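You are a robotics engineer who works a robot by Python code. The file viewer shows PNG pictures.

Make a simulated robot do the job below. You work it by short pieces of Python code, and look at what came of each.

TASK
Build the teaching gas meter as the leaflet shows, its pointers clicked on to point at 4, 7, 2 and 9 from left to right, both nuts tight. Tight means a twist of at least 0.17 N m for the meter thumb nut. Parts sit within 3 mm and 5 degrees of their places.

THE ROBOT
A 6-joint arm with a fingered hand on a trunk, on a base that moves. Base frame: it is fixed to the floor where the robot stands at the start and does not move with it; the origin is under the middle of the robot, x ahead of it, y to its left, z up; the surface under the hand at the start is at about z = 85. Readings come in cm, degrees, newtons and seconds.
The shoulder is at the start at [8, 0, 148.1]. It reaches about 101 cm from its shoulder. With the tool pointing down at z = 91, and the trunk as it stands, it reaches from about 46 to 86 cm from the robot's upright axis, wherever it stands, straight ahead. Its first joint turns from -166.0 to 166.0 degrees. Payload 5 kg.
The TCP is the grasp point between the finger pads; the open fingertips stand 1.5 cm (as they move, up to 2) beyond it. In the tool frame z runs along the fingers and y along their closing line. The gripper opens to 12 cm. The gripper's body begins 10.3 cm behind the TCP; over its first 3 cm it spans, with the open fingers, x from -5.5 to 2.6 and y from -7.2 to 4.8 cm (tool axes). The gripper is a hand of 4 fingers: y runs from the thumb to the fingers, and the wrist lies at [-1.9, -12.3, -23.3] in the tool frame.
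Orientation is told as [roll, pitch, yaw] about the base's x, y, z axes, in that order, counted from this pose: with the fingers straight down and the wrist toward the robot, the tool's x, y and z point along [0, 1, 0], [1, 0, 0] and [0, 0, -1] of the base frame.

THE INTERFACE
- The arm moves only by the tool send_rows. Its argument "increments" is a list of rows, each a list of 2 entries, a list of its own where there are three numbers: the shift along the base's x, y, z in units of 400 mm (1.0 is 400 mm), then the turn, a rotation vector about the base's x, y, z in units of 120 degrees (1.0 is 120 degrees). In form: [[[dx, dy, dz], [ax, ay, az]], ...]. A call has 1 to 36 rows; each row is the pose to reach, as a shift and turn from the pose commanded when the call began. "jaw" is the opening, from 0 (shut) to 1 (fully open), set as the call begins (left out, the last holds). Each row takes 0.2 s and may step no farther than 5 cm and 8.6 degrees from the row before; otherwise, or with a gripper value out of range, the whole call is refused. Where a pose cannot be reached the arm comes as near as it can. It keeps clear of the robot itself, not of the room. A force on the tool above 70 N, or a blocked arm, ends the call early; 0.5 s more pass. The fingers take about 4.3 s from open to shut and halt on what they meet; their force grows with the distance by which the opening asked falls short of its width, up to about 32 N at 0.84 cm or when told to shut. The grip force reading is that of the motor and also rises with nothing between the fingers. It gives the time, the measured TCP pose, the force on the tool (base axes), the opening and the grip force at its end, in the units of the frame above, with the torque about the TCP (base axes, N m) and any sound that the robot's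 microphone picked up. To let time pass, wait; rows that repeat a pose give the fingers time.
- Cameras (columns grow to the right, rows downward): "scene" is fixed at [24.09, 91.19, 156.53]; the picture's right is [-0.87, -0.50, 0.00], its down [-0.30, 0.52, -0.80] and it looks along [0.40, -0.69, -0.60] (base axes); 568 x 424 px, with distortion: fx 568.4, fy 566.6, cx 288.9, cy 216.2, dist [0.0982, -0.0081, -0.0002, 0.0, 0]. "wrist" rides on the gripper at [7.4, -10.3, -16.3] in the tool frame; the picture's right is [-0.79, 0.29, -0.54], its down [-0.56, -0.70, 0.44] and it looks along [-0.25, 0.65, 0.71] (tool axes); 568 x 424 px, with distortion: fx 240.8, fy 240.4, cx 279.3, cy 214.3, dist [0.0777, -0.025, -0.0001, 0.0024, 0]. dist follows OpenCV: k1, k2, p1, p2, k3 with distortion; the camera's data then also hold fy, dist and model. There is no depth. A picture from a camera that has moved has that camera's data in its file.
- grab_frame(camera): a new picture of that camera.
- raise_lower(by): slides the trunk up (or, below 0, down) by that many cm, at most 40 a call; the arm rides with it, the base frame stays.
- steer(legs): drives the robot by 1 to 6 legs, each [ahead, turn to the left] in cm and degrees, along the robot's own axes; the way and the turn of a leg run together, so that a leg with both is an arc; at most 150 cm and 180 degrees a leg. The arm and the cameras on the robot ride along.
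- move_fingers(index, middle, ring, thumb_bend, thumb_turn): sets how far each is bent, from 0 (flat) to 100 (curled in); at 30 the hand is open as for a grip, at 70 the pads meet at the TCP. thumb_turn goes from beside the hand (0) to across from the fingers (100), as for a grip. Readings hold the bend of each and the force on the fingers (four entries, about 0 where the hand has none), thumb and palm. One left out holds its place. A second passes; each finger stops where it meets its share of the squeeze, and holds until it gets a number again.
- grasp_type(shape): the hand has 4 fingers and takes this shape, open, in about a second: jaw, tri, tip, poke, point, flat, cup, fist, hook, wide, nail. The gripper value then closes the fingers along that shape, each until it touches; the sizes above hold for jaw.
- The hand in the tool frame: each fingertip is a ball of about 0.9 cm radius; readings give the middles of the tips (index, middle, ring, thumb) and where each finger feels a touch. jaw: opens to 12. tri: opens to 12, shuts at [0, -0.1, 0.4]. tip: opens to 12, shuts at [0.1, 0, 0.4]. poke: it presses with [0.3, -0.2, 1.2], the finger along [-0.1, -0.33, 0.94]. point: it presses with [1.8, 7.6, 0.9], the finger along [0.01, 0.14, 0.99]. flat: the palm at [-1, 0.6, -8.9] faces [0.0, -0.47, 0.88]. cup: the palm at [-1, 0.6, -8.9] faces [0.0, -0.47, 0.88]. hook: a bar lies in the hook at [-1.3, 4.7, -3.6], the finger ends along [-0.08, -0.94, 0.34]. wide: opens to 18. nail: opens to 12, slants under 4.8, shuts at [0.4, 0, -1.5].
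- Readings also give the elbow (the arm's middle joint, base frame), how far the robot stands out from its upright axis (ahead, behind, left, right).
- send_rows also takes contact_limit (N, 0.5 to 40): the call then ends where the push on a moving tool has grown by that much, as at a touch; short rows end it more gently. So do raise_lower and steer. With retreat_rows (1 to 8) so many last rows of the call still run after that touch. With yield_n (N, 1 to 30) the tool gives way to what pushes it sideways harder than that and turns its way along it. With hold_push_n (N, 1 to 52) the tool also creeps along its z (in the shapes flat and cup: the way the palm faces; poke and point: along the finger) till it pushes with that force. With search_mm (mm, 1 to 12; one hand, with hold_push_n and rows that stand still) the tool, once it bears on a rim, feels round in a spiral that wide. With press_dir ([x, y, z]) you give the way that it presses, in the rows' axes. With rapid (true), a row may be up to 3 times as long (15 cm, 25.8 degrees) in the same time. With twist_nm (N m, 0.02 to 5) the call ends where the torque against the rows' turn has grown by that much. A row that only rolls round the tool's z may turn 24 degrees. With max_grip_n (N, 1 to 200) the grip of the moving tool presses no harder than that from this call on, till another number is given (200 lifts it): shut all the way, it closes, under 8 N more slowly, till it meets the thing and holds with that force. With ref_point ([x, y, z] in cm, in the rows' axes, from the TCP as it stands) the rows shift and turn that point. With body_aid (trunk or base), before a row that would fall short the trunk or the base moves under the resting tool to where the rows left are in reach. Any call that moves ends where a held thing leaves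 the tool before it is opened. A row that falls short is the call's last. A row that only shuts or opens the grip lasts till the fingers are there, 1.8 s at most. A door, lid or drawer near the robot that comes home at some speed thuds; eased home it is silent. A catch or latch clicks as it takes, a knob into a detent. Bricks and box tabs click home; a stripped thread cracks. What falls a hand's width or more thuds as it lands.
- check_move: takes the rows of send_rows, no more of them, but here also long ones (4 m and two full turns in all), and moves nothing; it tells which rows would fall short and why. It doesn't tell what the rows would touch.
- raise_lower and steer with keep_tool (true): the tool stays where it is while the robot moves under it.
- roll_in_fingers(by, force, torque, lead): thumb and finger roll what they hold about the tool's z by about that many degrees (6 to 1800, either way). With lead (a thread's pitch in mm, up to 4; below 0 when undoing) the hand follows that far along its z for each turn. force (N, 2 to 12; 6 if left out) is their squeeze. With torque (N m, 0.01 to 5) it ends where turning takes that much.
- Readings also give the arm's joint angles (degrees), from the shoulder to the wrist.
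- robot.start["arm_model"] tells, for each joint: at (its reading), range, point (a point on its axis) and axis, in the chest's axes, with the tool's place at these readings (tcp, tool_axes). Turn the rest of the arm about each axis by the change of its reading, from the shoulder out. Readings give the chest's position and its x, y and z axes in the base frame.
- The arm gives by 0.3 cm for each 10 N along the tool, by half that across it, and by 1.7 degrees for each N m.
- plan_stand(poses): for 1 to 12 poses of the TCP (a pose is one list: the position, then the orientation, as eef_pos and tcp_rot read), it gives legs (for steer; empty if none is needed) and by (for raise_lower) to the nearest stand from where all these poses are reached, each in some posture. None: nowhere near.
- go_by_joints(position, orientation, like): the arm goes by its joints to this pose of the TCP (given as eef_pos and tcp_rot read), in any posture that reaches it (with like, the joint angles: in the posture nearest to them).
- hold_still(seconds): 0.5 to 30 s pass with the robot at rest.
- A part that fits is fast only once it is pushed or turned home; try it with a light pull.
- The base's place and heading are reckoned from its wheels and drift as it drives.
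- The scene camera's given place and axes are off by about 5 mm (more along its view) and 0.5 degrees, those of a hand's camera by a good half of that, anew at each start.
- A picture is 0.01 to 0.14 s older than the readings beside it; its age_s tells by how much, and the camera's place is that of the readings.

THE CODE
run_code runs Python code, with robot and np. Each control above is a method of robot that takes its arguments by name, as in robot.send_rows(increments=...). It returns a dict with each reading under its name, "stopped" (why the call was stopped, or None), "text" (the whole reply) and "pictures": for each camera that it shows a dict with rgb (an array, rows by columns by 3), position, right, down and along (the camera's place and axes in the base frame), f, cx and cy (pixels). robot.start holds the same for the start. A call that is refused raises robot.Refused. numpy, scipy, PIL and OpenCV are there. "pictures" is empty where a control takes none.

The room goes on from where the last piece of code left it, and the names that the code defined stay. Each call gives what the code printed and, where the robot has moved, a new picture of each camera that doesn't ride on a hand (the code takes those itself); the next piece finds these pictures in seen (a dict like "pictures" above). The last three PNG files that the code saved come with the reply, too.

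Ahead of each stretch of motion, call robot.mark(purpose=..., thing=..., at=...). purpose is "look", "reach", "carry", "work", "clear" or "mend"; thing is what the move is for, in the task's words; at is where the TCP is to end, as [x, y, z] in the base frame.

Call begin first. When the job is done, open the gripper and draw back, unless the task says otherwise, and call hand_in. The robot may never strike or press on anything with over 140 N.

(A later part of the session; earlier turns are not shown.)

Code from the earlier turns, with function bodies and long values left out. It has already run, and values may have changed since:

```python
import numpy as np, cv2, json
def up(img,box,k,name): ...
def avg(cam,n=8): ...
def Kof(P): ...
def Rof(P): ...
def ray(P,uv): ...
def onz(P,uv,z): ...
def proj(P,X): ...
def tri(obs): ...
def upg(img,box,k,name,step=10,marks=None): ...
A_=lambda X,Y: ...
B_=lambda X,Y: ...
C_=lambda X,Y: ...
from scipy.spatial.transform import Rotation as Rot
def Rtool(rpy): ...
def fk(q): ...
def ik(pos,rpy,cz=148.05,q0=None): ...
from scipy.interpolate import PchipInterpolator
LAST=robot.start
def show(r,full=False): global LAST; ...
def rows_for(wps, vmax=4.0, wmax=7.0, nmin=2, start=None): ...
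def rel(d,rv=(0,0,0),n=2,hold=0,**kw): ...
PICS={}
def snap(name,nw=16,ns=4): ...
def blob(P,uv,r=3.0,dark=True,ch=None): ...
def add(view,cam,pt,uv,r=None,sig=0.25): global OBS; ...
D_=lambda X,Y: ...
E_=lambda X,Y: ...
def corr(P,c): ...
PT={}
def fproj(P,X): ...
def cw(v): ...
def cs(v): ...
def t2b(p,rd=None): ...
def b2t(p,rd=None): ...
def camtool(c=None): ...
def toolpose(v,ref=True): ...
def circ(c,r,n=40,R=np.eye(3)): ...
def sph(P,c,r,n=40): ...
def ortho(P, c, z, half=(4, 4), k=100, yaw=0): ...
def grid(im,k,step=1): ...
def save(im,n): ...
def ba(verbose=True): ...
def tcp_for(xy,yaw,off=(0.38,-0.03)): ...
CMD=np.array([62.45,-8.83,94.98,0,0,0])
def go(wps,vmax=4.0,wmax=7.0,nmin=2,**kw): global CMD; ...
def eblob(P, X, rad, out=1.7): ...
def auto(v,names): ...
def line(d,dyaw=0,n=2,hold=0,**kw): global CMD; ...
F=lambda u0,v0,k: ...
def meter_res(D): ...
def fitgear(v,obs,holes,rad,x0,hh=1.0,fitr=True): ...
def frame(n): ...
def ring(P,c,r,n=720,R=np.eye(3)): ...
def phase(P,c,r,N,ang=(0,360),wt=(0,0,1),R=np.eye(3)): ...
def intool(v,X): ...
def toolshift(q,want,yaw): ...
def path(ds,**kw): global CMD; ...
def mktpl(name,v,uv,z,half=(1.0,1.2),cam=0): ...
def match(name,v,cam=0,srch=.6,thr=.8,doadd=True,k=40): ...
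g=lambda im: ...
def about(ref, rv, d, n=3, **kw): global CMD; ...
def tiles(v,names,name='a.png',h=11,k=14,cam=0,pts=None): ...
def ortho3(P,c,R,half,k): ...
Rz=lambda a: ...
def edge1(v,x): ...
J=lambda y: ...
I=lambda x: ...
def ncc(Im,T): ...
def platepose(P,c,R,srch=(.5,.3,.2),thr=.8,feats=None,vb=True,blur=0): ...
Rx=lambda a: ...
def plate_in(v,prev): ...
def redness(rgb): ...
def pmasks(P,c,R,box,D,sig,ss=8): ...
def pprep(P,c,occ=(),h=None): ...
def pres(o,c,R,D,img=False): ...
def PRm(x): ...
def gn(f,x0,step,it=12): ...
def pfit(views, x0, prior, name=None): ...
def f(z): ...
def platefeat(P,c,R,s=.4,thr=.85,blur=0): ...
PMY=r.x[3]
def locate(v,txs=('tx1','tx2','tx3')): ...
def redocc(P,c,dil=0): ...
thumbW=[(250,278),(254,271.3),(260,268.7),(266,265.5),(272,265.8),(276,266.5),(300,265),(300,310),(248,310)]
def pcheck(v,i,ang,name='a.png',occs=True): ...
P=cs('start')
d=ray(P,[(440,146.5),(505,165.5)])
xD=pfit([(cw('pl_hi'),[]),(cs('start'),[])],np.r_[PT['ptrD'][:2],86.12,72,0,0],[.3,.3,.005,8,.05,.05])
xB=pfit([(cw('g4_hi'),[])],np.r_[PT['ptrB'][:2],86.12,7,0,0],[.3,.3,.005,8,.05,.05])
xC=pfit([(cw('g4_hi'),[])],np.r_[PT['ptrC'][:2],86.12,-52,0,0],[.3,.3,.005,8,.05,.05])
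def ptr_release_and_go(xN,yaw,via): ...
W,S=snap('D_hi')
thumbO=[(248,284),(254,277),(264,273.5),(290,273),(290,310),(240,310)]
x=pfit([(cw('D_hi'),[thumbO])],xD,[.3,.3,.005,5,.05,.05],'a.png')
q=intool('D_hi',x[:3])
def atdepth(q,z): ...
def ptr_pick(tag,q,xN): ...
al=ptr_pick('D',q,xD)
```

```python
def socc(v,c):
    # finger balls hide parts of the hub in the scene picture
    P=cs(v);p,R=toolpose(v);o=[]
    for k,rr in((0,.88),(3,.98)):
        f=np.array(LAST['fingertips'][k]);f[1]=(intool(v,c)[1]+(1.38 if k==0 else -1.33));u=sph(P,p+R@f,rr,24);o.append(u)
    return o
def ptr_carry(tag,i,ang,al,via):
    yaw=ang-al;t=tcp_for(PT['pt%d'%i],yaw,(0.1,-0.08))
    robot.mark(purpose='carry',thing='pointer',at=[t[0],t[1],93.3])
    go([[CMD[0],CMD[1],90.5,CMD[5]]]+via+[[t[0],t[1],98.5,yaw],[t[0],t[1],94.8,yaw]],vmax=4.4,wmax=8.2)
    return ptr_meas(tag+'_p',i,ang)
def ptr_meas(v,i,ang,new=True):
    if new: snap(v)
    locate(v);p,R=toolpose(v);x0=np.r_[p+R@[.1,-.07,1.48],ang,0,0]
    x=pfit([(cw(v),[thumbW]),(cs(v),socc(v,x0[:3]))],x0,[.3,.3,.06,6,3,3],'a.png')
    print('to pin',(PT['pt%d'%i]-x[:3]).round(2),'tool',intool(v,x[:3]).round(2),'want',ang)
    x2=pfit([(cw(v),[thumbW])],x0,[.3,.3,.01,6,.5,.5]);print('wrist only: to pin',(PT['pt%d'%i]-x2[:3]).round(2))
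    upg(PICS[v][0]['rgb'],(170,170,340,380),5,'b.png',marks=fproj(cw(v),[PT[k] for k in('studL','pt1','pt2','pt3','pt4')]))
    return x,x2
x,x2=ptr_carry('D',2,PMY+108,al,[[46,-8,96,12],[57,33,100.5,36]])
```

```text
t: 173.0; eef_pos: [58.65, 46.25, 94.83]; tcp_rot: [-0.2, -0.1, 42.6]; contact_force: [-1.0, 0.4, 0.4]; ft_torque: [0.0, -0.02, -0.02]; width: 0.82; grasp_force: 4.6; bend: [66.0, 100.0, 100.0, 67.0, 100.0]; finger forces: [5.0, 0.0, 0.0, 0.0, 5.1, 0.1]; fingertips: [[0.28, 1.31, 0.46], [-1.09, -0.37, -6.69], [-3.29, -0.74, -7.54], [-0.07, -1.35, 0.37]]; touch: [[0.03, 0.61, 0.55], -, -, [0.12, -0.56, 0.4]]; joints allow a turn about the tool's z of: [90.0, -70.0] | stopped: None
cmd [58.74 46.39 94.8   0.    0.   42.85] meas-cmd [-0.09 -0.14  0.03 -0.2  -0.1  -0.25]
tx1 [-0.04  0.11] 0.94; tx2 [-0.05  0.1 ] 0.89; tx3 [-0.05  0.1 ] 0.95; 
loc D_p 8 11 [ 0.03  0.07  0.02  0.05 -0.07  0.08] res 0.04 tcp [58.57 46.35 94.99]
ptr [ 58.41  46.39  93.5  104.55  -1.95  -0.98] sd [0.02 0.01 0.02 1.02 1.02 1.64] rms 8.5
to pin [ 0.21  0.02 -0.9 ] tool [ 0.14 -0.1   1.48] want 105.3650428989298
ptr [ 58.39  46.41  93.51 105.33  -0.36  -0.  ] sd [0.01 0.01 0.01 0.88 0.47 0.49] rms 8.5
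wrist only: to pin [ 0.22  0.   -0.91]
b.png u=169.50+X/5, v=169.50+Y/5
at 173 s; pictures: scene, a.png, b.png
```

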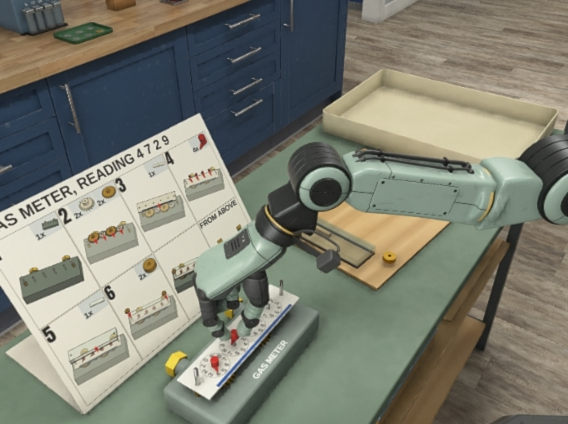

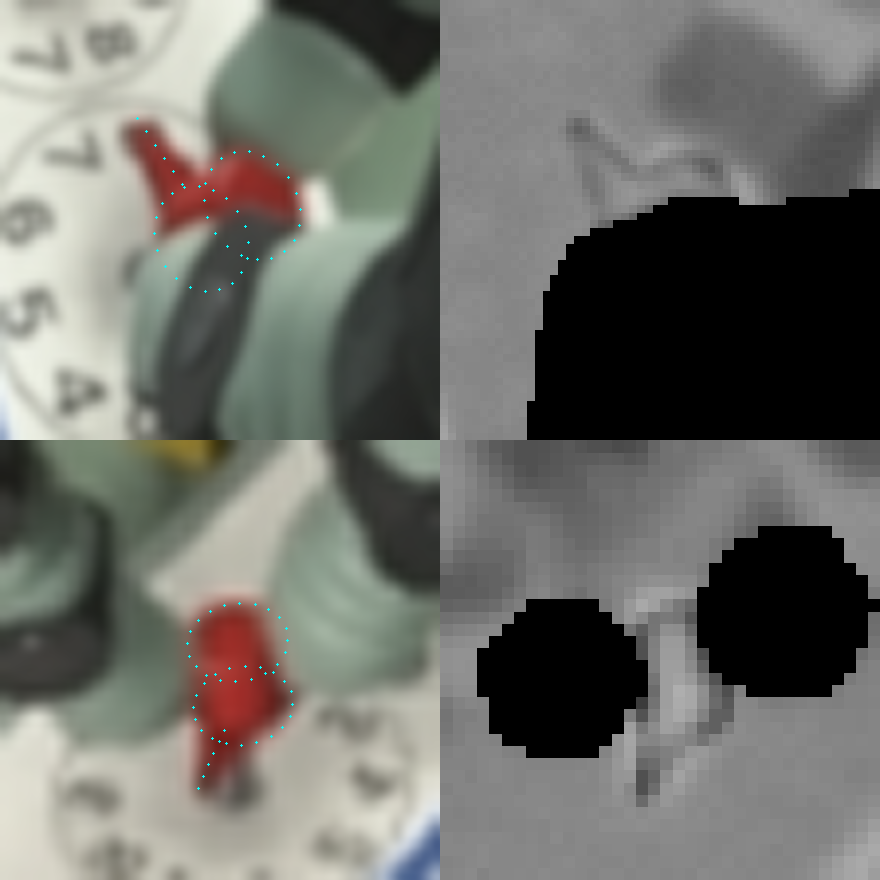

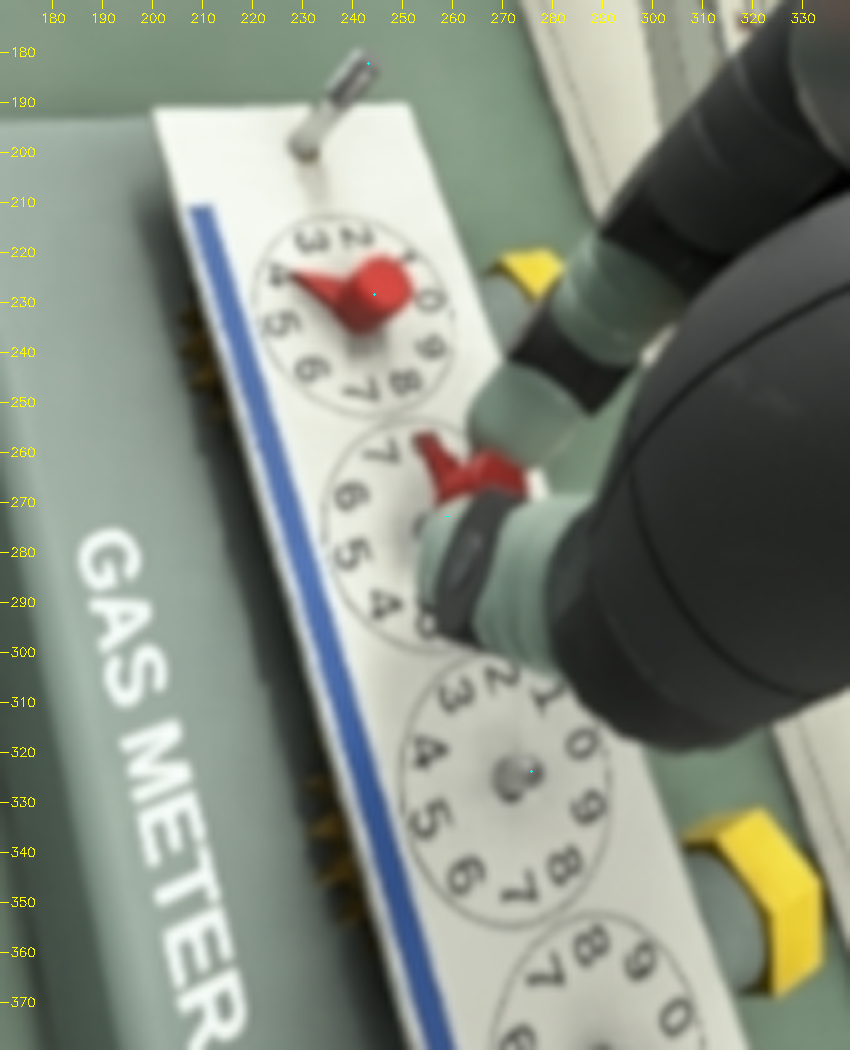

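```python
def ptr_press(tag,i,ang,dx,dy,dyaw,gap):
    robot.mark(purpose='work',thing='pointer',at=[CMD[0]+dx,CMD[1]+dy,93.3])
    zs=np.array([.2,.5,.7,.85,1.0,1.15,1.3,1.42,1.54,1.66,1.78,1.9,2.0])+(gap-.9);zs=zs[zs>.05]
    r=path([[dx,dy,-z,dyaw] for z in zs],contact_limit=5)
    W,S=snap(tag+'_in',12,2);locate(tag+'_in');x=pcheck(tag+'_in',i,ang,None)
    upg(W['rgb'],(220,215,305,315),8,'b.png')
    if 'snap' in r['text'] or 'click' in r['text']:
        r=path([[0,0,z,0] for z in (.12,.22,.3,.3,.3,.3)])
        W,S=snap(tag+'_pull',12,2);locate(tag+'_pull');x=pcheck(tag+'_pull',i,ang,None)
ptr_press('D',2,PMY+108,.19,.01,.4,.9)
```

```text
t: 176.3; eef_pos: [58.88, 46.35, 93.4]; tcp_rot: [-0.1, -0.1, 43.3]; contact_force: [-0.5, -0.8, 1.4]; ft_torque: [0.02, -0.03, 0.02]; width: 0.85; grasp_force: 4.6; bend: [67.0, 100.0, 100.0, 67.0, 100.0]; finger forces: [4.9, 0.1, 0.1, 0.0, 5.5, 0.1]; fingertips: [[0.2, 1.29, 0.48], [-1.09, -0.37, -6.69], [-3.29, -0.74, -7.54], [-0.07, -1.35, 0.37]]; touch: [[0.22, 0.52, 0.54], -, -, [0.09, -0.61, 0.23]]; joints allow a turn about the tool's z of: [90.0, -70.0]; heard: snap; stopped in row 13: the force on the tool changed by as much as was asked; the commanded pose now lies on the row's line, as far along as the tool got | stopped: stopped in row 13: the force on the tool changed by as much as was asked; the commanded pose now lies on the row's line, as far along as the tool got
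cmd [58.93 46.4  93.4   0.    0.   43.25] meas-cmd [-0.05 -0.05  0.   -0.1  -0.1   0.05]
tx1 [-0.04 -0.  ] 0.95; tx2 [-0.05 -0.  ] 0.89; tx3 [-0.05  0.  ] 0.94; 
loc D_in 5 8 [ 0.03 -0.01  0.01 -0.02 -0.01  0.05] res 0.04 tcp [58.75 46.4  93.39]
ptr [ 58.6   46.42  91.89 102.22  -0.01  -0.01] sd [0.01 0.01 0.03 0.8  0.1  0.1 ] rms 9.5
want 105.4
b.png u=219.50+X/8, v=214.50+Y/8
t: 177.6; eef_pos: [58.89, 46.35, 93.54]; tcp_rot: [-0.2, 0.0, 43.3]; contact_force: [-0.8, -1.3, -1.6]; mean force: [-0.54, -1.18, -2.21]; ft_torque: [0.0, -0.03, -0.01]; width: 0.66; grasp_force: 5.7; bend: [66.0, 100.0, 100.0, 67.0, 100.0]; finger forces: [3.6, 0.0, 0.0, 0.0, 5.1, 0.0]; fingertips: [[0.2, 1.29, 0.48], [-1.16, -0.25, -6.81], [-3.29, -0.62, -7.64], [0.14, -1.45, 0.35]]; touch: [[0.23, 0.47, 0.43], -, -, [0.08, -0.61, 0.39]]; joints allow a turn about the tool's z of: [90.0, -70.0] | stopped: None
cmd [58.93 46.4  93.7   0.    0.   43.25] meas-cmd [-0.04 -0.05 -0.16 -0.2   0.    0.05]
tx1 [-0.01  0.03] 0.95; tx2 [-0.02  0.03] 0.89; tx3 [-0.02  0.03] 0.94; 
loc D_pull 5 8 [ 0.02  0.01 -0.01 -0.01 -0.01  0.03] res 0.03 tcp [58.78 46.37 93.55]
ptr [ 58.61  46.43  91.88 103.14  -0.02  -0.01] sd [0.01 0.01 0.03 0.85 0.1  0.1 ] rms 9.6
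want 105.4
at 178 s; pictures: scene, b.png
```

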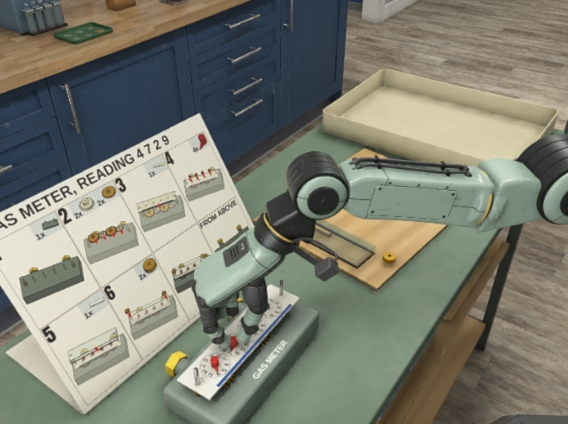

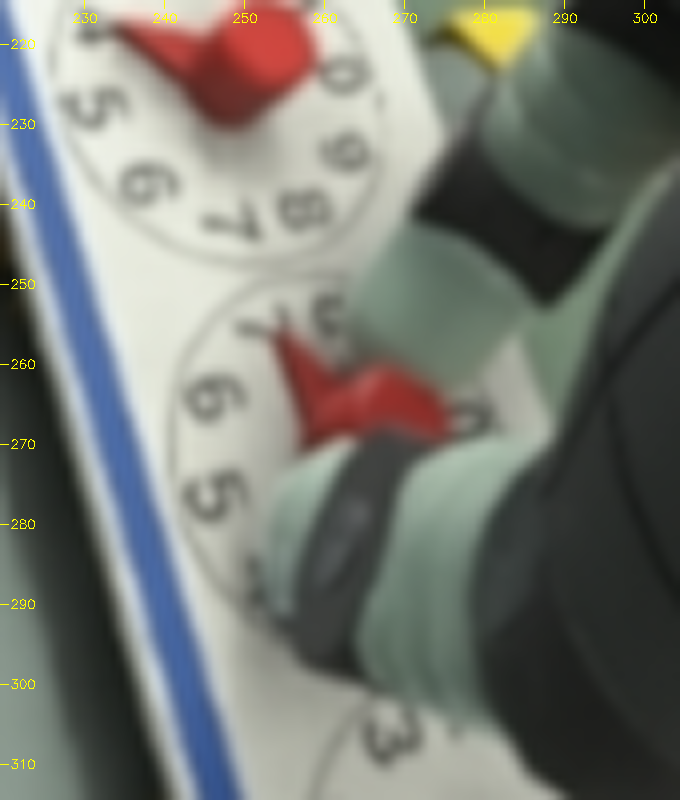

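```python
v='D_pull';x0=np.r_[PT['pt2'][:2],91.9,105,0,0]
pfit([(cw(v),[thumbW]),(cs(v),socc(v,x0[:3]))],x0,[.1,.1,.03,8,.1,.1],'a.png')
pfit([(cw(v),[thumbW])],x0,[.1,.1,.01,8,.1,.1])
pfit([(cs(v),socc(v,x0[:3]))],x0,[.1,.1,.01,8,.1,.1])
for v in('D_p','D_pull'): pfit([(cw(v),[[(225,243),(300,243),(300,300),(225,300)]] if v=='D_pull' else [[(225,250),(300,250),(300,300),(225,300)]])],np.r_[PT['pt1'][:2],91.9,141,0,0],[.1,.1,.01,8,.1,.1])
save(grid(ortho(cw('D_pull'),PT['pt2']+[.1,2.2,0],92.1,(2.5,4.7),110,PMY),110,1.1),'b.png')
```

```text
ptr [ 58.57  46.42  91.95 103.21  -0.01  -0.01] sd [0.02 0.01 0.02 0.72 0.1  0.1 ] rms 9.7
ptr [ 58.59  46.44  91.9  102.81  -0.    -0.01] sd [0.01 0.01 0.01 0.78 0.1  0.1 ] rms 9.6
ptr [ 58.6   46.3   91.9  101.14   0.    -0.  ] sd [0.02 0.02 0.01 1.37 0.1  0.1 ] rms 9.8
ptr [ 58.84  50.81  91.9  142.85  -0.01  -0.01] sd [0.01 0.01 0.01 0.63 0.1  0.1 ] rms 8.1
ptr [ 58.84  50.81  91.9  142.6   -0.03  -0.01] sd [0.01 0.01 0.01 0.62 0.1  0.1 ] rms 8.5
at 178 s; pictures: a.png, b.png
```

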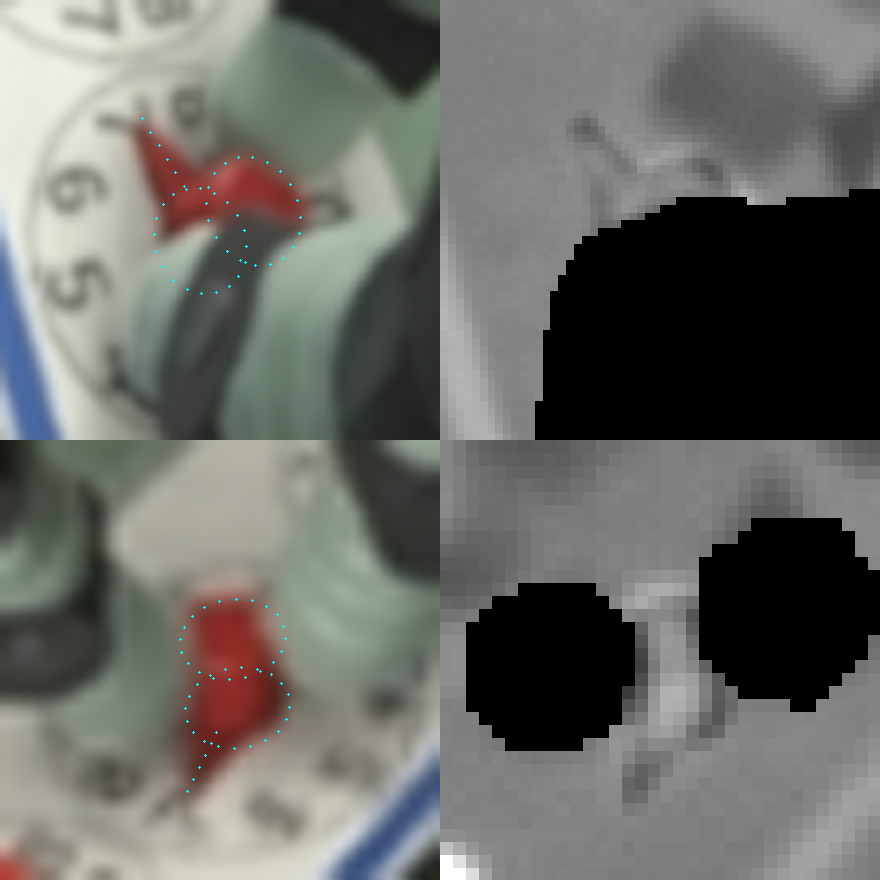

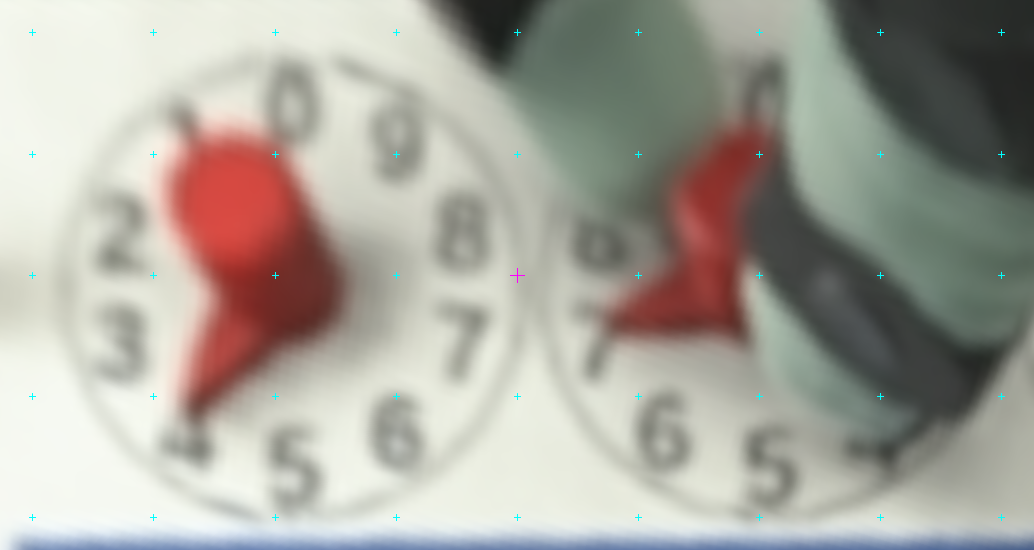

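```python
LF0=np.array([68.6,21.3,85.3]);LFu=np.array([73.8,63,85.3])-LF0;LFv=np.array([83.4,19.4,111.6])-LF0
LFP=(LF0+np.linspace(0,1,43)[:,None,None]*LFu+np.linspace(0,1,31)[None,:,None]*LFv).reshape(-1,3)
def checkpath(wps,start=None,vmax=4.6,wmax=8.2):
    st=CMD if start is None else np.array(start,float);rows=rows_for(wps,vmax,wmax,start=st);q=None;ms=[];ds=[]
    for sh,rv in rows:
        p=st[:3]+np.array(sh)*40;Rr=Rot.from_rotvec(np.array(rv)*120,degrees=True)*Rot.from_euler('xyz',st[3:],degrees=True);e=Rr.as_euler('xyz',degrees=True)
        q,err,m=ik(p,e,q0=q);ms.append(m if err<.05 else -99);R=Rtool(e)
        ds.append(min(np.linalg.norm(LFP-(p+R@np.array(o)),axis=1).min()-r for o,r in(((7.4,-10.3,-16.3),3.5),((-1.9,-12.3,-23.3),6.5),((-1.5,3,-6),4),((-1.5,-3,-13),6),((0,1,0),2.5))))
    st_=np.diff(np.vstack([np.zeros(6),[np.r_[np.array(a)*40,np.array(b)*120] for a,b in rows]]),axis=0)
    print(len(rows),'rows; max step',np.linalg.norm(st_[:,:3],axis=1).max().round(1),np.linalg.norm(st_[:,3:],axis=1).max().round(1),'joint margin',np.round(min(ms)),'leaflet',np.round(min(ds),1))
yaw=-106;t=tcp_for(xC,yaw,(0.07,-0.03))
wps=[[CMD[0],CMD[1],98.5,CMD[5]],[60,22,98.5,-18],[67,2,94.5,-85],[t[0],t[1],91.5,yaw],[t[0],t[1],89.1,yaw]]
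checkpath(wps)
print(robot.check_move(increments=rows_for(wps,4.6,8.2,start=CMD))['text'])
```

```text
36 rows; max step 3.5 8.9 joint margin 10.0 leaflet 5.5
every row is in reach
fingertips at the last pose, as now bent (base frame): [[71.1, -1.0, 88.4], [70.2, 0.7, 95.7], [68.2, 1.6, 96.5], [71.7, 1.5, 88.6]]
at 178 s; pictures: scene
```

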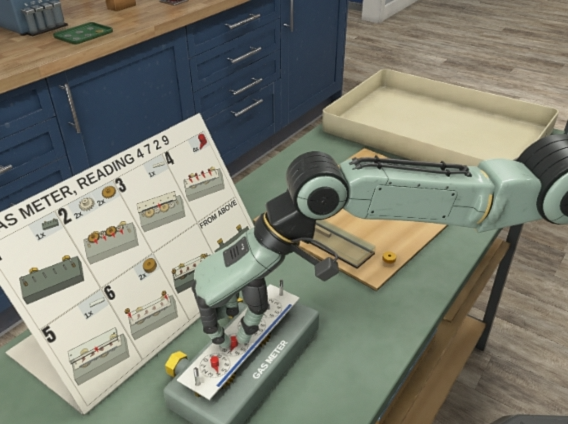

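```python
def rows_for(wps,vmax=4.0,wmax=7.0,nmin=2,start=None):
    st=np.array(start,float)
    P=np.array([st]+[np.array(w if len(w)==6 else [w[0],w[1],w[2],0,0,w[3]],float) for w in wps]);d=np.diff(P,axis=0)
    cost=lambda d:np.maximum(np.linalg.norm(d[:,:3],axis=1)/vmax,np.linalg.norm(d[:,3:],axis=1)/wmax)
    s=np.r_[0,np.cumsum(np.maximum(cost(d),1e-3)**0.7)];f=PchipInterpolator(s,P)
    sd=np.linspace(0,s[-1],800);T=np.r_[0,np.cumsum(cost(np.diff(f(sd),axis=0)))];T=0.65*T/max(T[-1],1e-9)+0.35*sd/s[-1]
    for n in range(nmin,37):
        i=np.arange(n)+.5;w=np.minimum(1,np.minimum(i,n-i)/4+.1);e=np.r_[0,np.cumsum(w)]/w.sum()
        Q=f(np.interp(e,T,sd))
        if cost(np.diff(Q,axis=0)).max()<=1: break
    Rs=Rot.from_euler('xyz',st[3:],degrees=True)
    return [[list((q[:3]-st[:3])/40),list((Rot.from_euler('xyz',q[3:],degrees=True)*Rs.inv()).as_rotvec(degrees=True)/120)] for q in Q[1:]]
checkpath(wps)
robot.mark(purpose='clear',thing='pointer',at=list(CMD[:3]))
path([[0,0,0,0]]*2,jaw=2.0/12)
robot.mark(purpose='reach',thing='pointer',at=[t[0],t[1],87.5])
wps[-1][2]=89.3
go(wps,vmax=4.6,wmax=8.2)
W,S=snap('C_hi')
thumbO=[(248,282),(254,275.3),(264,271.8),(290,271.3),(290,310),(240,310)]
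x=pfit([(cw('C_hi'),[thumbO])],xC,[.3,.3,.005,5,.05,.05],'a.png');q=intool('C_hi',x[:3]);print(q,toolpose('C_hi')[0],'B',intool('C_hi',xB[:3]),intool('C_hi',xB[:3]+Rz(xB[3])[:,0]*1.55))
upg(W['rgb'],(0,0,568,424),2,'b.png',50)
x1=pfit([(cs('C_hi'),[[(200,352),(226,352),(226,380),(200,380)]])],np.r_[PT['pt2'][:2],91.95,105,0,0],[.05,.05,.1,8,.1,.1],'c.png')
```

```text
26 rows; max step 3.2 8.0 joint margin 10.0 leaflet 5.5
t: 179.5; eef_pos: [58.95, 46.23, 93.53]; tcp_rot: [-0.1, 0.0, 43.3]; contact_force: [-1.0, 0.1, 0.6]; mean force: [-0.37, -0.16, -0.56]; ft_torque: [0.02, 0.01, -0.01]; width: 1.8; grasp_force: 0.2; bend: [61.0, 94.0, 95.0, 64.0, 100.0]; finger forces: [0.1, 0.1, 0.0, 0.1, 0.0, 0.1]; fingertips: [[0.13, 1.97, 0.54], [-1.12, -0.49, -5.73], [-3.35, -0.91, -6.5], [0.06, -2.02, 0.39]]; joints allow a turn about the tool's z of: [90.0, -70.0] | stopped: None
cmd [58.93 46.4  93.7   0.    0.   43.25] meas-cmd [ 0.02 -0.17 -0.17 -0.1   0.    0.05]
t: 185.2; eef_pos: [71.14, 0.16, 89.04]; tcp_rot: [-0.3, 0.1, -106.0]; contact_force: [0.2, -0.4, 0.6]; ft_torque: [-0.02, 0.07, -0.02]; width: 1.8; grasp_force: 0.1; bend: [61.0, 93.0, 95.0, 64.0, 100.0]; finger forces: [0.1, 0.1, 0.1, 0.0, 0.0, 0.0]; fingertips: [[0.13, 1.97, 0.54], [-1.22, -0.47, -5.61], [-3.35, -0.91, -6.5], [0.06, -2.02, 0.39]]; joints allow a turn about the tool's z of: [0.0, -190.0] | stopped: None
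cmd [  71.25    0.21   89.3     0.      0.   -106.  ] meas-cmd [-0.11 -0.05 -0.26 -0.3   0.1   0.  ]
ptr [ 71.48   0.06  86.12 -56.97  -0.01  -0.  ] sd [0.02 0.02 0.   1.35 0.05 0.05] rms 5.0
[ 0.40774621 -0.1945873   3.1137346 ] [71.03628475 -0.01934063 89.23377789] B [-1.88407356 -2.44516969  3.12153113] [-0.48212307 -3.10625219  3.11935379]
b.png u=-0.50+X/2, v=-0.50+Y/2
ptr [ 58.61  46.4   91.97 105.53  -0.01   0.  ] sd [0.03 0.03 0.05 0.89 0.1  0.1 ] rms 8.3
at 185 s; pictures: scene, a.png, b.png, c.png
```

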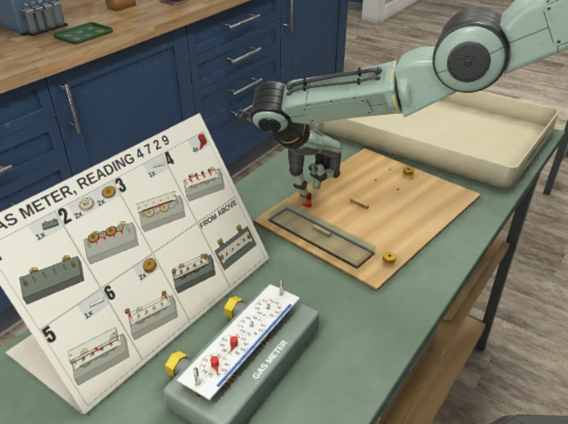

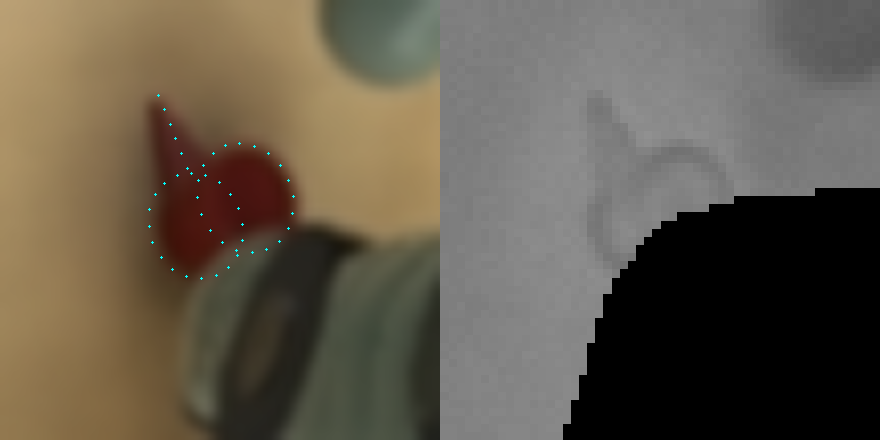

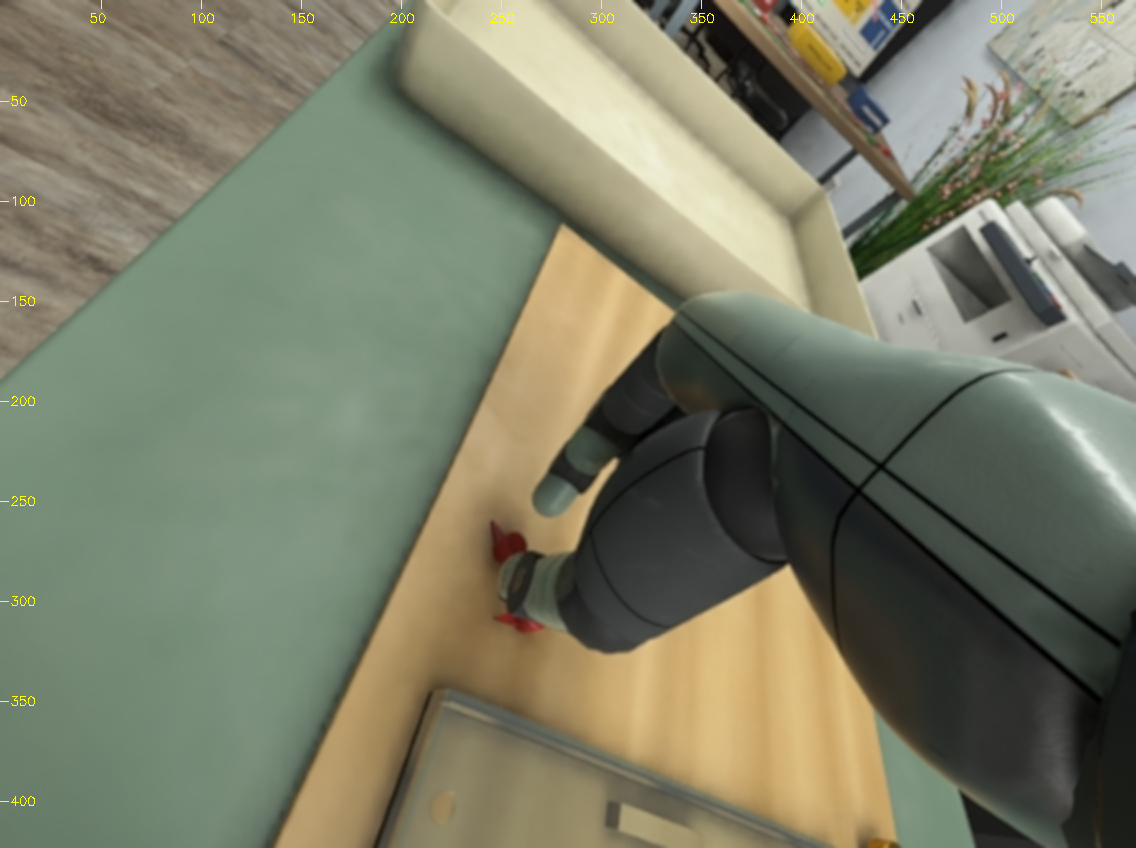

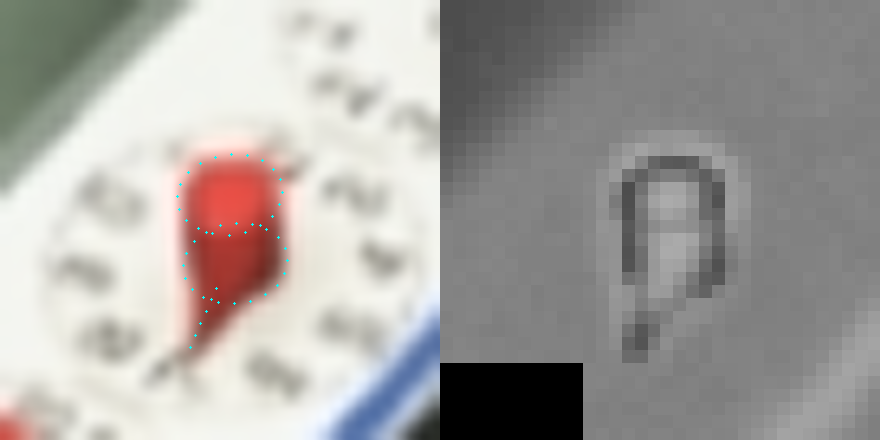

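```python
al=ptr_pick('C',q,xC)
upg(PICS['C_grip'][1]['rgb'],(285,165,345,220),14,'c.png')
```

```text
t: 186.1; eef_pos: [71.35, 0.25, 89.02]; tcp_rot: [-0.3, 0.1, -106.0]; contact_force: [-0.5, -0.8, 0.2]; ft_torque: [-0.02, 0.01, -0.03]; width: 1.8; grasp_force: 0.1; bend: [61.0, 93.0, 95.0, 64.0, 100.0]; finger forces: [0.1, 0.0, 0.0, 0.0, 0.0, 0.1]; fingertips: [[0.13, 1.97, 0.54], [-1.22, -0.47, -5.61], [-3.35, -0.91, -6.5], [0.06, -2.02, 0.39]]; out of reach, approached as far as the arm can: row 1 (row 1: the arm is stretched; short by 0.3 cm and 0.0 degrees); joints allow a turn about the tool's z of: [0.0, 0.0] | stopped: None
cmd [  71.62    0.27   87.12    0.      0.   -106.  ] meas-cmd [-0.27 -0.02  1.9  -0.3   0.1   0.  ]
ptr [ 71.43   0.24  86.12 -56.11  -0.01  -0.  ] sd [0.02 0.02 0.   1.29 0.05 0.05] rms 5.5
in tool [ 0.75264714 -0.82146886  1.52      ]
Traceback (most recent call last):
  File "code81", line 2, in <module>
    al=ptr_pick('C',q,xC)
  File "code75", line 10, in ptr_pick
    assert r['stopped'] and np.abs(q[:2]).max()<.35
           ^^^^^^^^^^^^^^^^^^^^^^^^^^^^^^^^^^^^^^^^
AssertionError
at 186 s; pictures: scene
```

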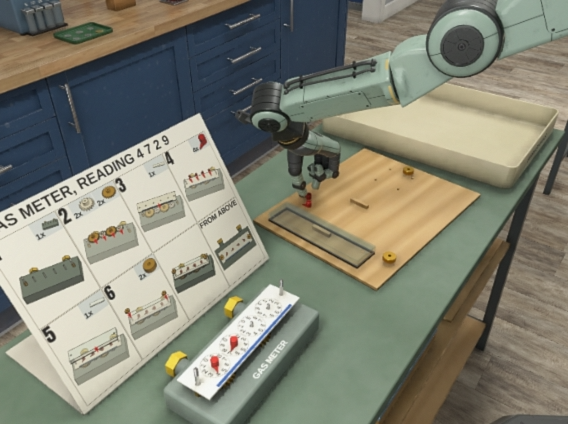

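```python
print(LAST['joint angles'],LAST['chest position'])
r=show(robot.raise_lower(by=-3,keep_tool=True),True)
W,S=snap('C_hi',12,2)
CMD[:3]=(np.array(r['eef_pos'])+toolpose('C_hi')[0])/2
x=pfit([(cw('C_hi'),[thumbO])],xC,[.3,.3,.005,5,.05,.05],'a.png');q=intool('C_hi',x[:3]);print(q,CMD)
print(robot.check_move(increments=[[[.2/40,0,-2.3/40],[0,0,0]]])['text'])
```

```text
[-10.9, 56.0, 0.0, 12.4, -32.2, -87.7, 123.7] [0.06, -0.1, 148.07]
t: 187.7; eef_pos: [71.33, 0.23, 89.06]; tcp_rot: [-0.2, 0.1, -105.9]; contact_force: [0.1, 0.4, 0.7]; ft_torque: [0.01, -0.01, 0.01]; width: 1.8; grasp_force: 0.1; shape: tip; bend: [61.0, 93.0, 95.0, 64.0, 100.0]; finger forces: [0.0, 0.0, 0.0, 0.0, 0.1, 0.0]; fingertips: [[0.13, 1.97, 0.54], [-1.22, -0.47, -5.61], [-3.35, -0.91, -6.5], [0.06, -2.02, 0.39]]; joint angles: [-10.9, 48.2, 0.0, 33.7, -32.7, -99.1, 116.4]; elbow: [40.42, 6.18, 120.81]; trunk travel left (down, up): [-73.0, 11.0]; robot x, y, heading: [0.62, -0.16, -0.1]; stands out: [83.6, 29.6, 33.8, 33.8]; chest position: [0.09, 0.09, 145.22]; chest axes: [[1.0, 0.0, -0.0001], [0.0, 1.0, 0.0], [0.0001, 0.0, 1.0]] | stopped: None
ptr [ 71.43   0.25  86.12 -56.15  -0.01  -0.  ] sd [0.02 0.02 0.   1.41 0.05 0.05] rms 5.6
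[ 0.24388589 -0.08106966  3.04021174] [  71.25574319    0.2297105    89.10993777    0.            0.
 -106.        ]
every row is in reach
fingertips at the last pose, as now bent (base frame): [[71.0, -1.7, 86.2], [70.6, 1.0, 92.3], [68.6, 2.0, 93.2], [72.1, 2.1, 86.3]]
at 188 s; pictures: scene, a.png
```

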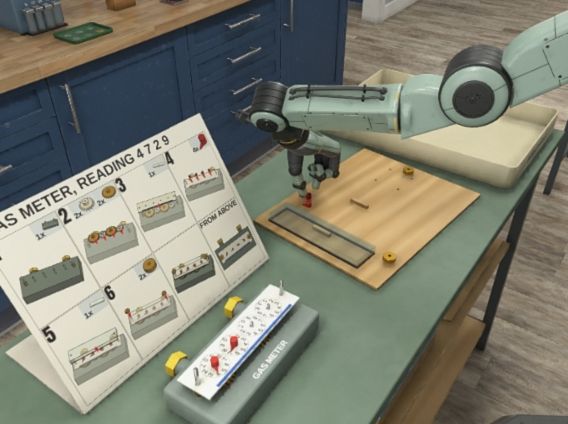

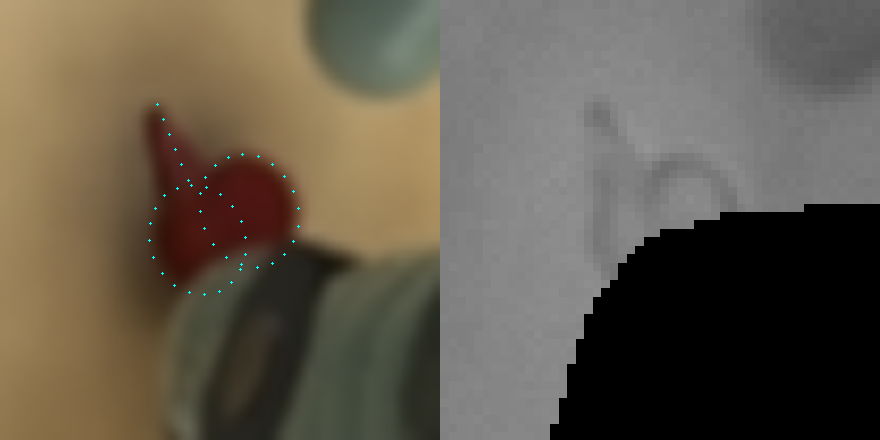

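```python
ik.__defaults__=(145.1,None)
al=ptr_pick('C',q,xC)
upg(PICS['C_grip'][1]['rgb'],(285,165,345,220),14,'c.png')
yaw=PMY+36-al;t=PT['pt4']
via=[[67,3,94,-88],[60,22,98.5,-38]]
checkpath([[CMD[0],CMD[1],90.5,CMD[5]]]+via+[[t[0],t[1],98.5,yaw],[t[0],t[1],94.8,yaw]])
```

```text
t: 189.6; eef_pos: [71.39, 0.17, 87.64]; tcp_rot: [-0.3, 0.0, -106.0]; contact_force: [0.1, 0.5, -0.1]; ft_torque: [0.0, -0.02, -0.02]; width: 1.81; grasp_force: 0.0; bend: [62.0, 93.0, 95.0, 64.0, 100.0]; finger forces: [0.1, 0.0, 0.0, 0.0, 0.0, 0.0]; fingertips: [[0.07, 1.95, 0.47], [-1.22, -0.47, -5.61], [-3.35, -0.91, -6.5], [0.06, -2.02, 0.39]]; joints allow a turn about the tool's z of: [0.0, -190.0]; stopped in row 7: the force on the tool changed by as much as was asked; the commanded pose now lies on the row's line, as far along as the tool got | stopped: stopped in row 7: the force on the tool changed by as much as was asked; the commanded pose now lies on the row's line, as far along as the tool got
cmd [  71.44    0.23   87.64    0.      0.   -106.  ] meas-cmd [-0.05 -0.06  0.   -0.3   0.    0.  ]
ptr [ 71.41   0.03  86.12 -54.17  -0.01  -0.  ] sd [0.01 0.01 0.   1.4  0.05 0.05] rms 6.2
in tool [ 0.07282121 -0.03590681  1.52      ]
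t: 191.0; eef_pos: [71.4, 0.18, 87.63]; tcp_rot: [-0.3, 0.1, -106.0]; contact_force: [0.0, 0.7, 0.5]; mean force: [-0.03, 0.32, 0.47]; ft_torque: [-0.01, 0.01, 0.0]; width: 0.82; grasp_force: 2.6; bend: [65.0, 96.0, 98.0, 67.0, 100.0]; finger forces: [2.5, 0.1, 0.0, 0.0, 2.5, 0.0]; fingertips: [[0.24, 1.35, 0.54], [-1.09, -0.57, -6.2], [-3.27, -0.83, -7.12], [-0.09, -1.42, 0.31]]; touch: [[0.1, 0.71, 0.66], -, -, [0.0, -0.43, 0.42]]; joints allow a turn about the tool's z of: [0.0, -190.0] | stopped: None
cmd [  71.44    0.23   87.64    0.      0.   -106.  ] meas-cmd [-0.04 -0.05 -0.01 -0.3   0.1   0.  ]
ptr [ 71.37   0.1   86.12 -53.06  -0.01  -0.  ] sd [0.03 0.03 0.   2.24 0.05 0.05] rms 5.8
grip [ 0.01631007 -0.07563908  1.5       ] alpha 52.93623592992781
b.png u=229.50+X/9, v=224.50+Y/9
c.png u=284.50+X/14, v=164.50+Y/14
18 rows; max step 4.5 8.0 joint margin 6.0 leaflet 5.1
at 191 s; pictures: scene, b.png, c.png
```

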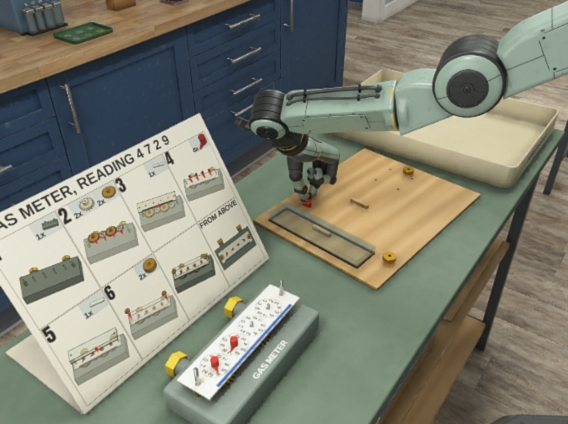

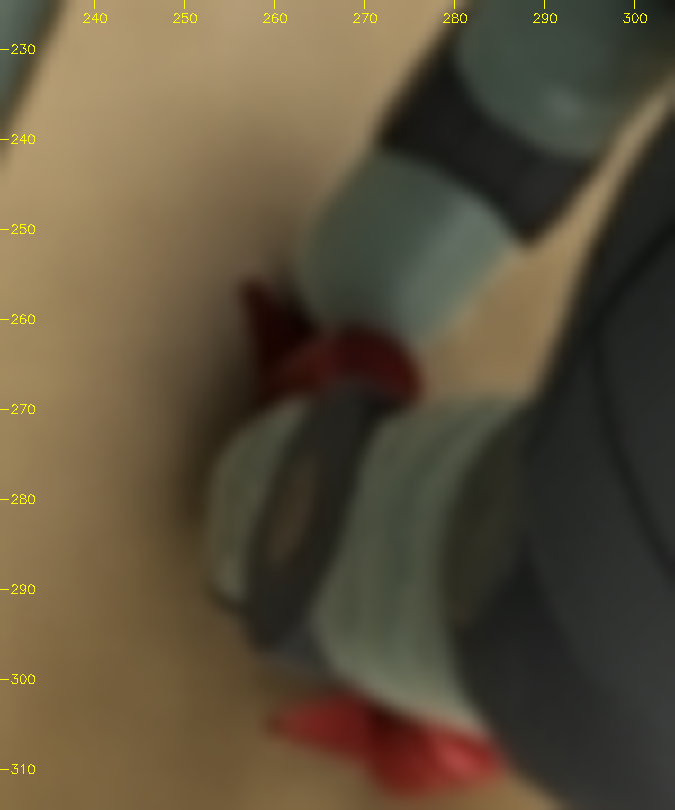

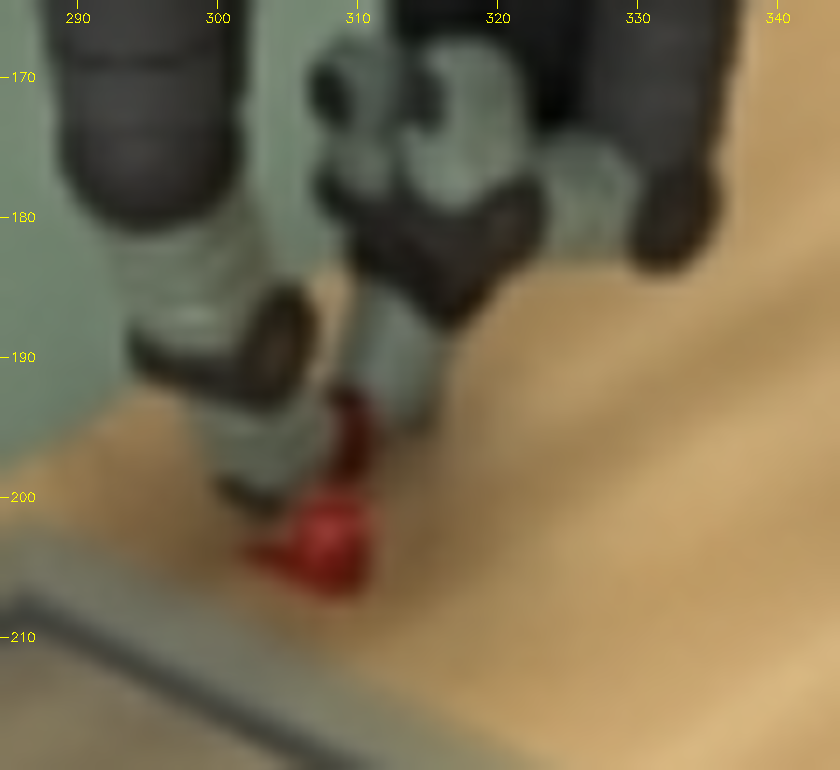

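```python
robot.mark(purpose='carry',thing='pointer',at=[t[0],t[1],93.3])
r=path([[0,0,z,0] for z in (.2,.6,1.1,1.6,1.9)])
W,S=snap('C_up',12,2)
upg(W['rgb'],(230,225,305,315),9,'b.png')
```

```text
t: 192.3; eef_pos: [71.5, 0.19, 89.48]; tcp_rot: [-0.2, 0.1, -106.0]; contact_force: [-0.4, -0.5, 0.3]; ft_torque: [0.0, 0.0, -0.04]; width: 0.83; grasp_force: 3.5; bend: [66.0, 96.0, 98.0, 67.0, 100.0]; finger forces: [2.4, 0.0, 0.1, 0.1, 2.5, 0.0]; fingertips: [[0.24, 1.35, 0.54], [-1.09, -0.57, -6.2], [-3.27, -0.83, -7.12], [-0.09, -1.42, 0.31]]; touch: [[0.05, 0.68, 0.55], -, -, [0.03, -0.45, 0.47]]; joints allow a turn about the tool's z of: [0.0, -200.0] | stopped: None
cmd [  71.44    0.23   89.54    0.      0.   -106.  ] meas-cmd [ 0.06 -0.04 -0.06 -0.2   0.1   0.  ]
b.png u=229.50+X/9, v=224.50+Y/9
at 192 s; pictures: scene, b.png
```

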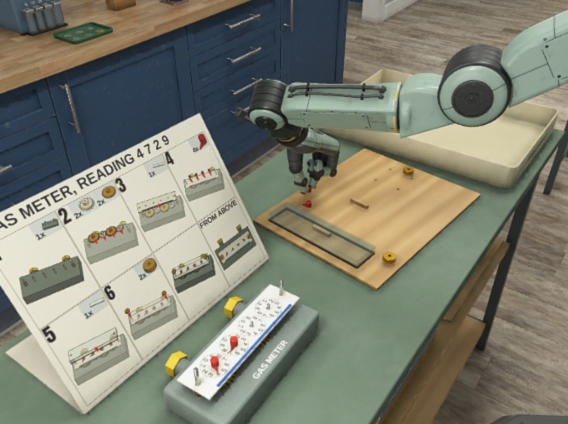

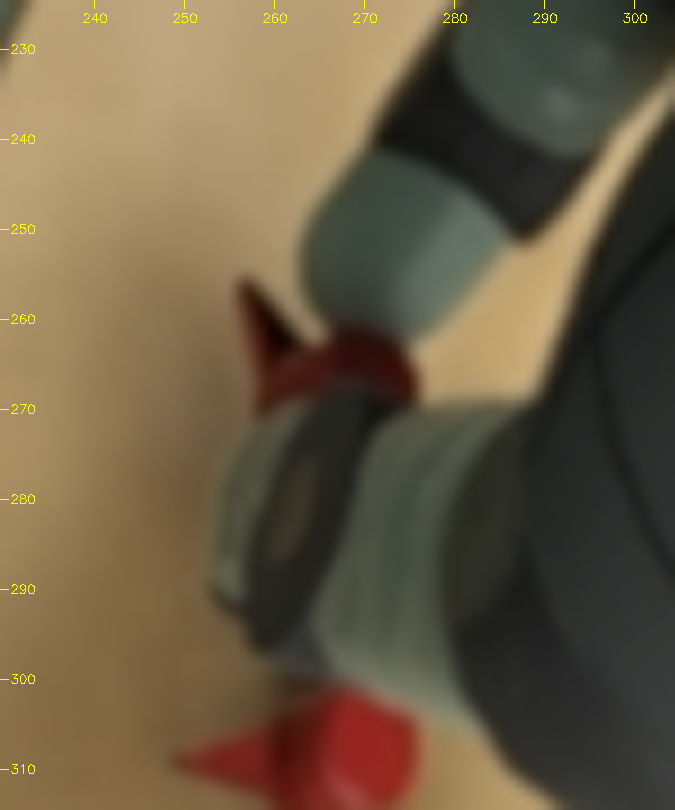

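```python
xx=pfit([(cw('C_up'),[thumbW,sph(camtool(),[.2,1.4,.5],.85)])],np.r_[toolpose('C_up')[0]+[0,0,-1.5],-54,0,0],[.3,.3,.005,8,.05,.05]);al=xx[3]+106;print(al)
al=float(np.clip(al,49,54))
x,x2=ptr_carry('C',4,PMY+36,al,[[67,3,94,-88],[60,22,98.5,-38]])
upg(PICS['C_p'][1]['rgb'],(230,255,310,335),12,'c.png')
```

```text
ptr [ 71.55   0.27  87.99 -49.99   0.     0.  ] sd [0.03 0.03 0.   1.96 0.05 0.05] rms 3.2
56.01227465946071
t: 196.3; eef_pos: [58.27, 37.56, 94.62]; tcp_rot: [-0.4, 0.0, -20.8]; contact_force: [0.1, 0.0, -0.1]; ft_torque: [0.01, -0.01, 0.04]; width: 0.7; grasp_force: 3.6; bend: [66.0, 97.0, 99.0, 68.0, 100.0]; finger forces: [3.0, 0.1, 0.0, 0.1, 3.2, 0.1]; fingertips: [[0.24, 1.35, 0.54], [-1.23, -0.4, -6.38], [-3.23, -0.68, -7.31], [0.09, -1.32, 0.35]]; touch: [[-0.03, 0.73, 0.5], -, -, [-0.03, -0.51, 0.39]]; joints allow a turn about the tool's z of: [70.0, -170.0] | stopped: None
cmd [ 58.25  37.5   94.8    0.     0.   -20.63] meas-cmd [ 0.02  0.06 -0.18 -0.4   0.   -0.17]
tx1 [ 0.09 -0.04] 0.95; tx2 [ 0.09 -0.02] 0.88; tx3 [0.1 0. ] 0.95; 
loc C_p 8 11 [ 0.03  0.03 -0.18 -0.02 -0.02  0.  ] res 0.05 tcp [58.13 37.54 94.78]
ptr [58.16 37.61 93.24 34.8   5.32 -1.69] sd [0.03 0.03 0.04 1.43 1.51 1.37] rms 8.9
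to pin [ 0.05  0.01 -0.64] tool [ 0.08 -0.    1.54] want 33.365042898929794
ptr [58.1  37.6  93.3  32.76  0.35 -0.31] sd [0.01 0.01 0.01 0.73 0.48 0.44] rms 8.6
wrist only: to pin [ 0.1   0.02 -0.7 ]
b.png u=169.50+X/5, v=169.50+Y/5
c.png u=229.50+X/12, v=254.50+Y/12
at 196 s; pictures: scene, a.png, b.png, c.png
```

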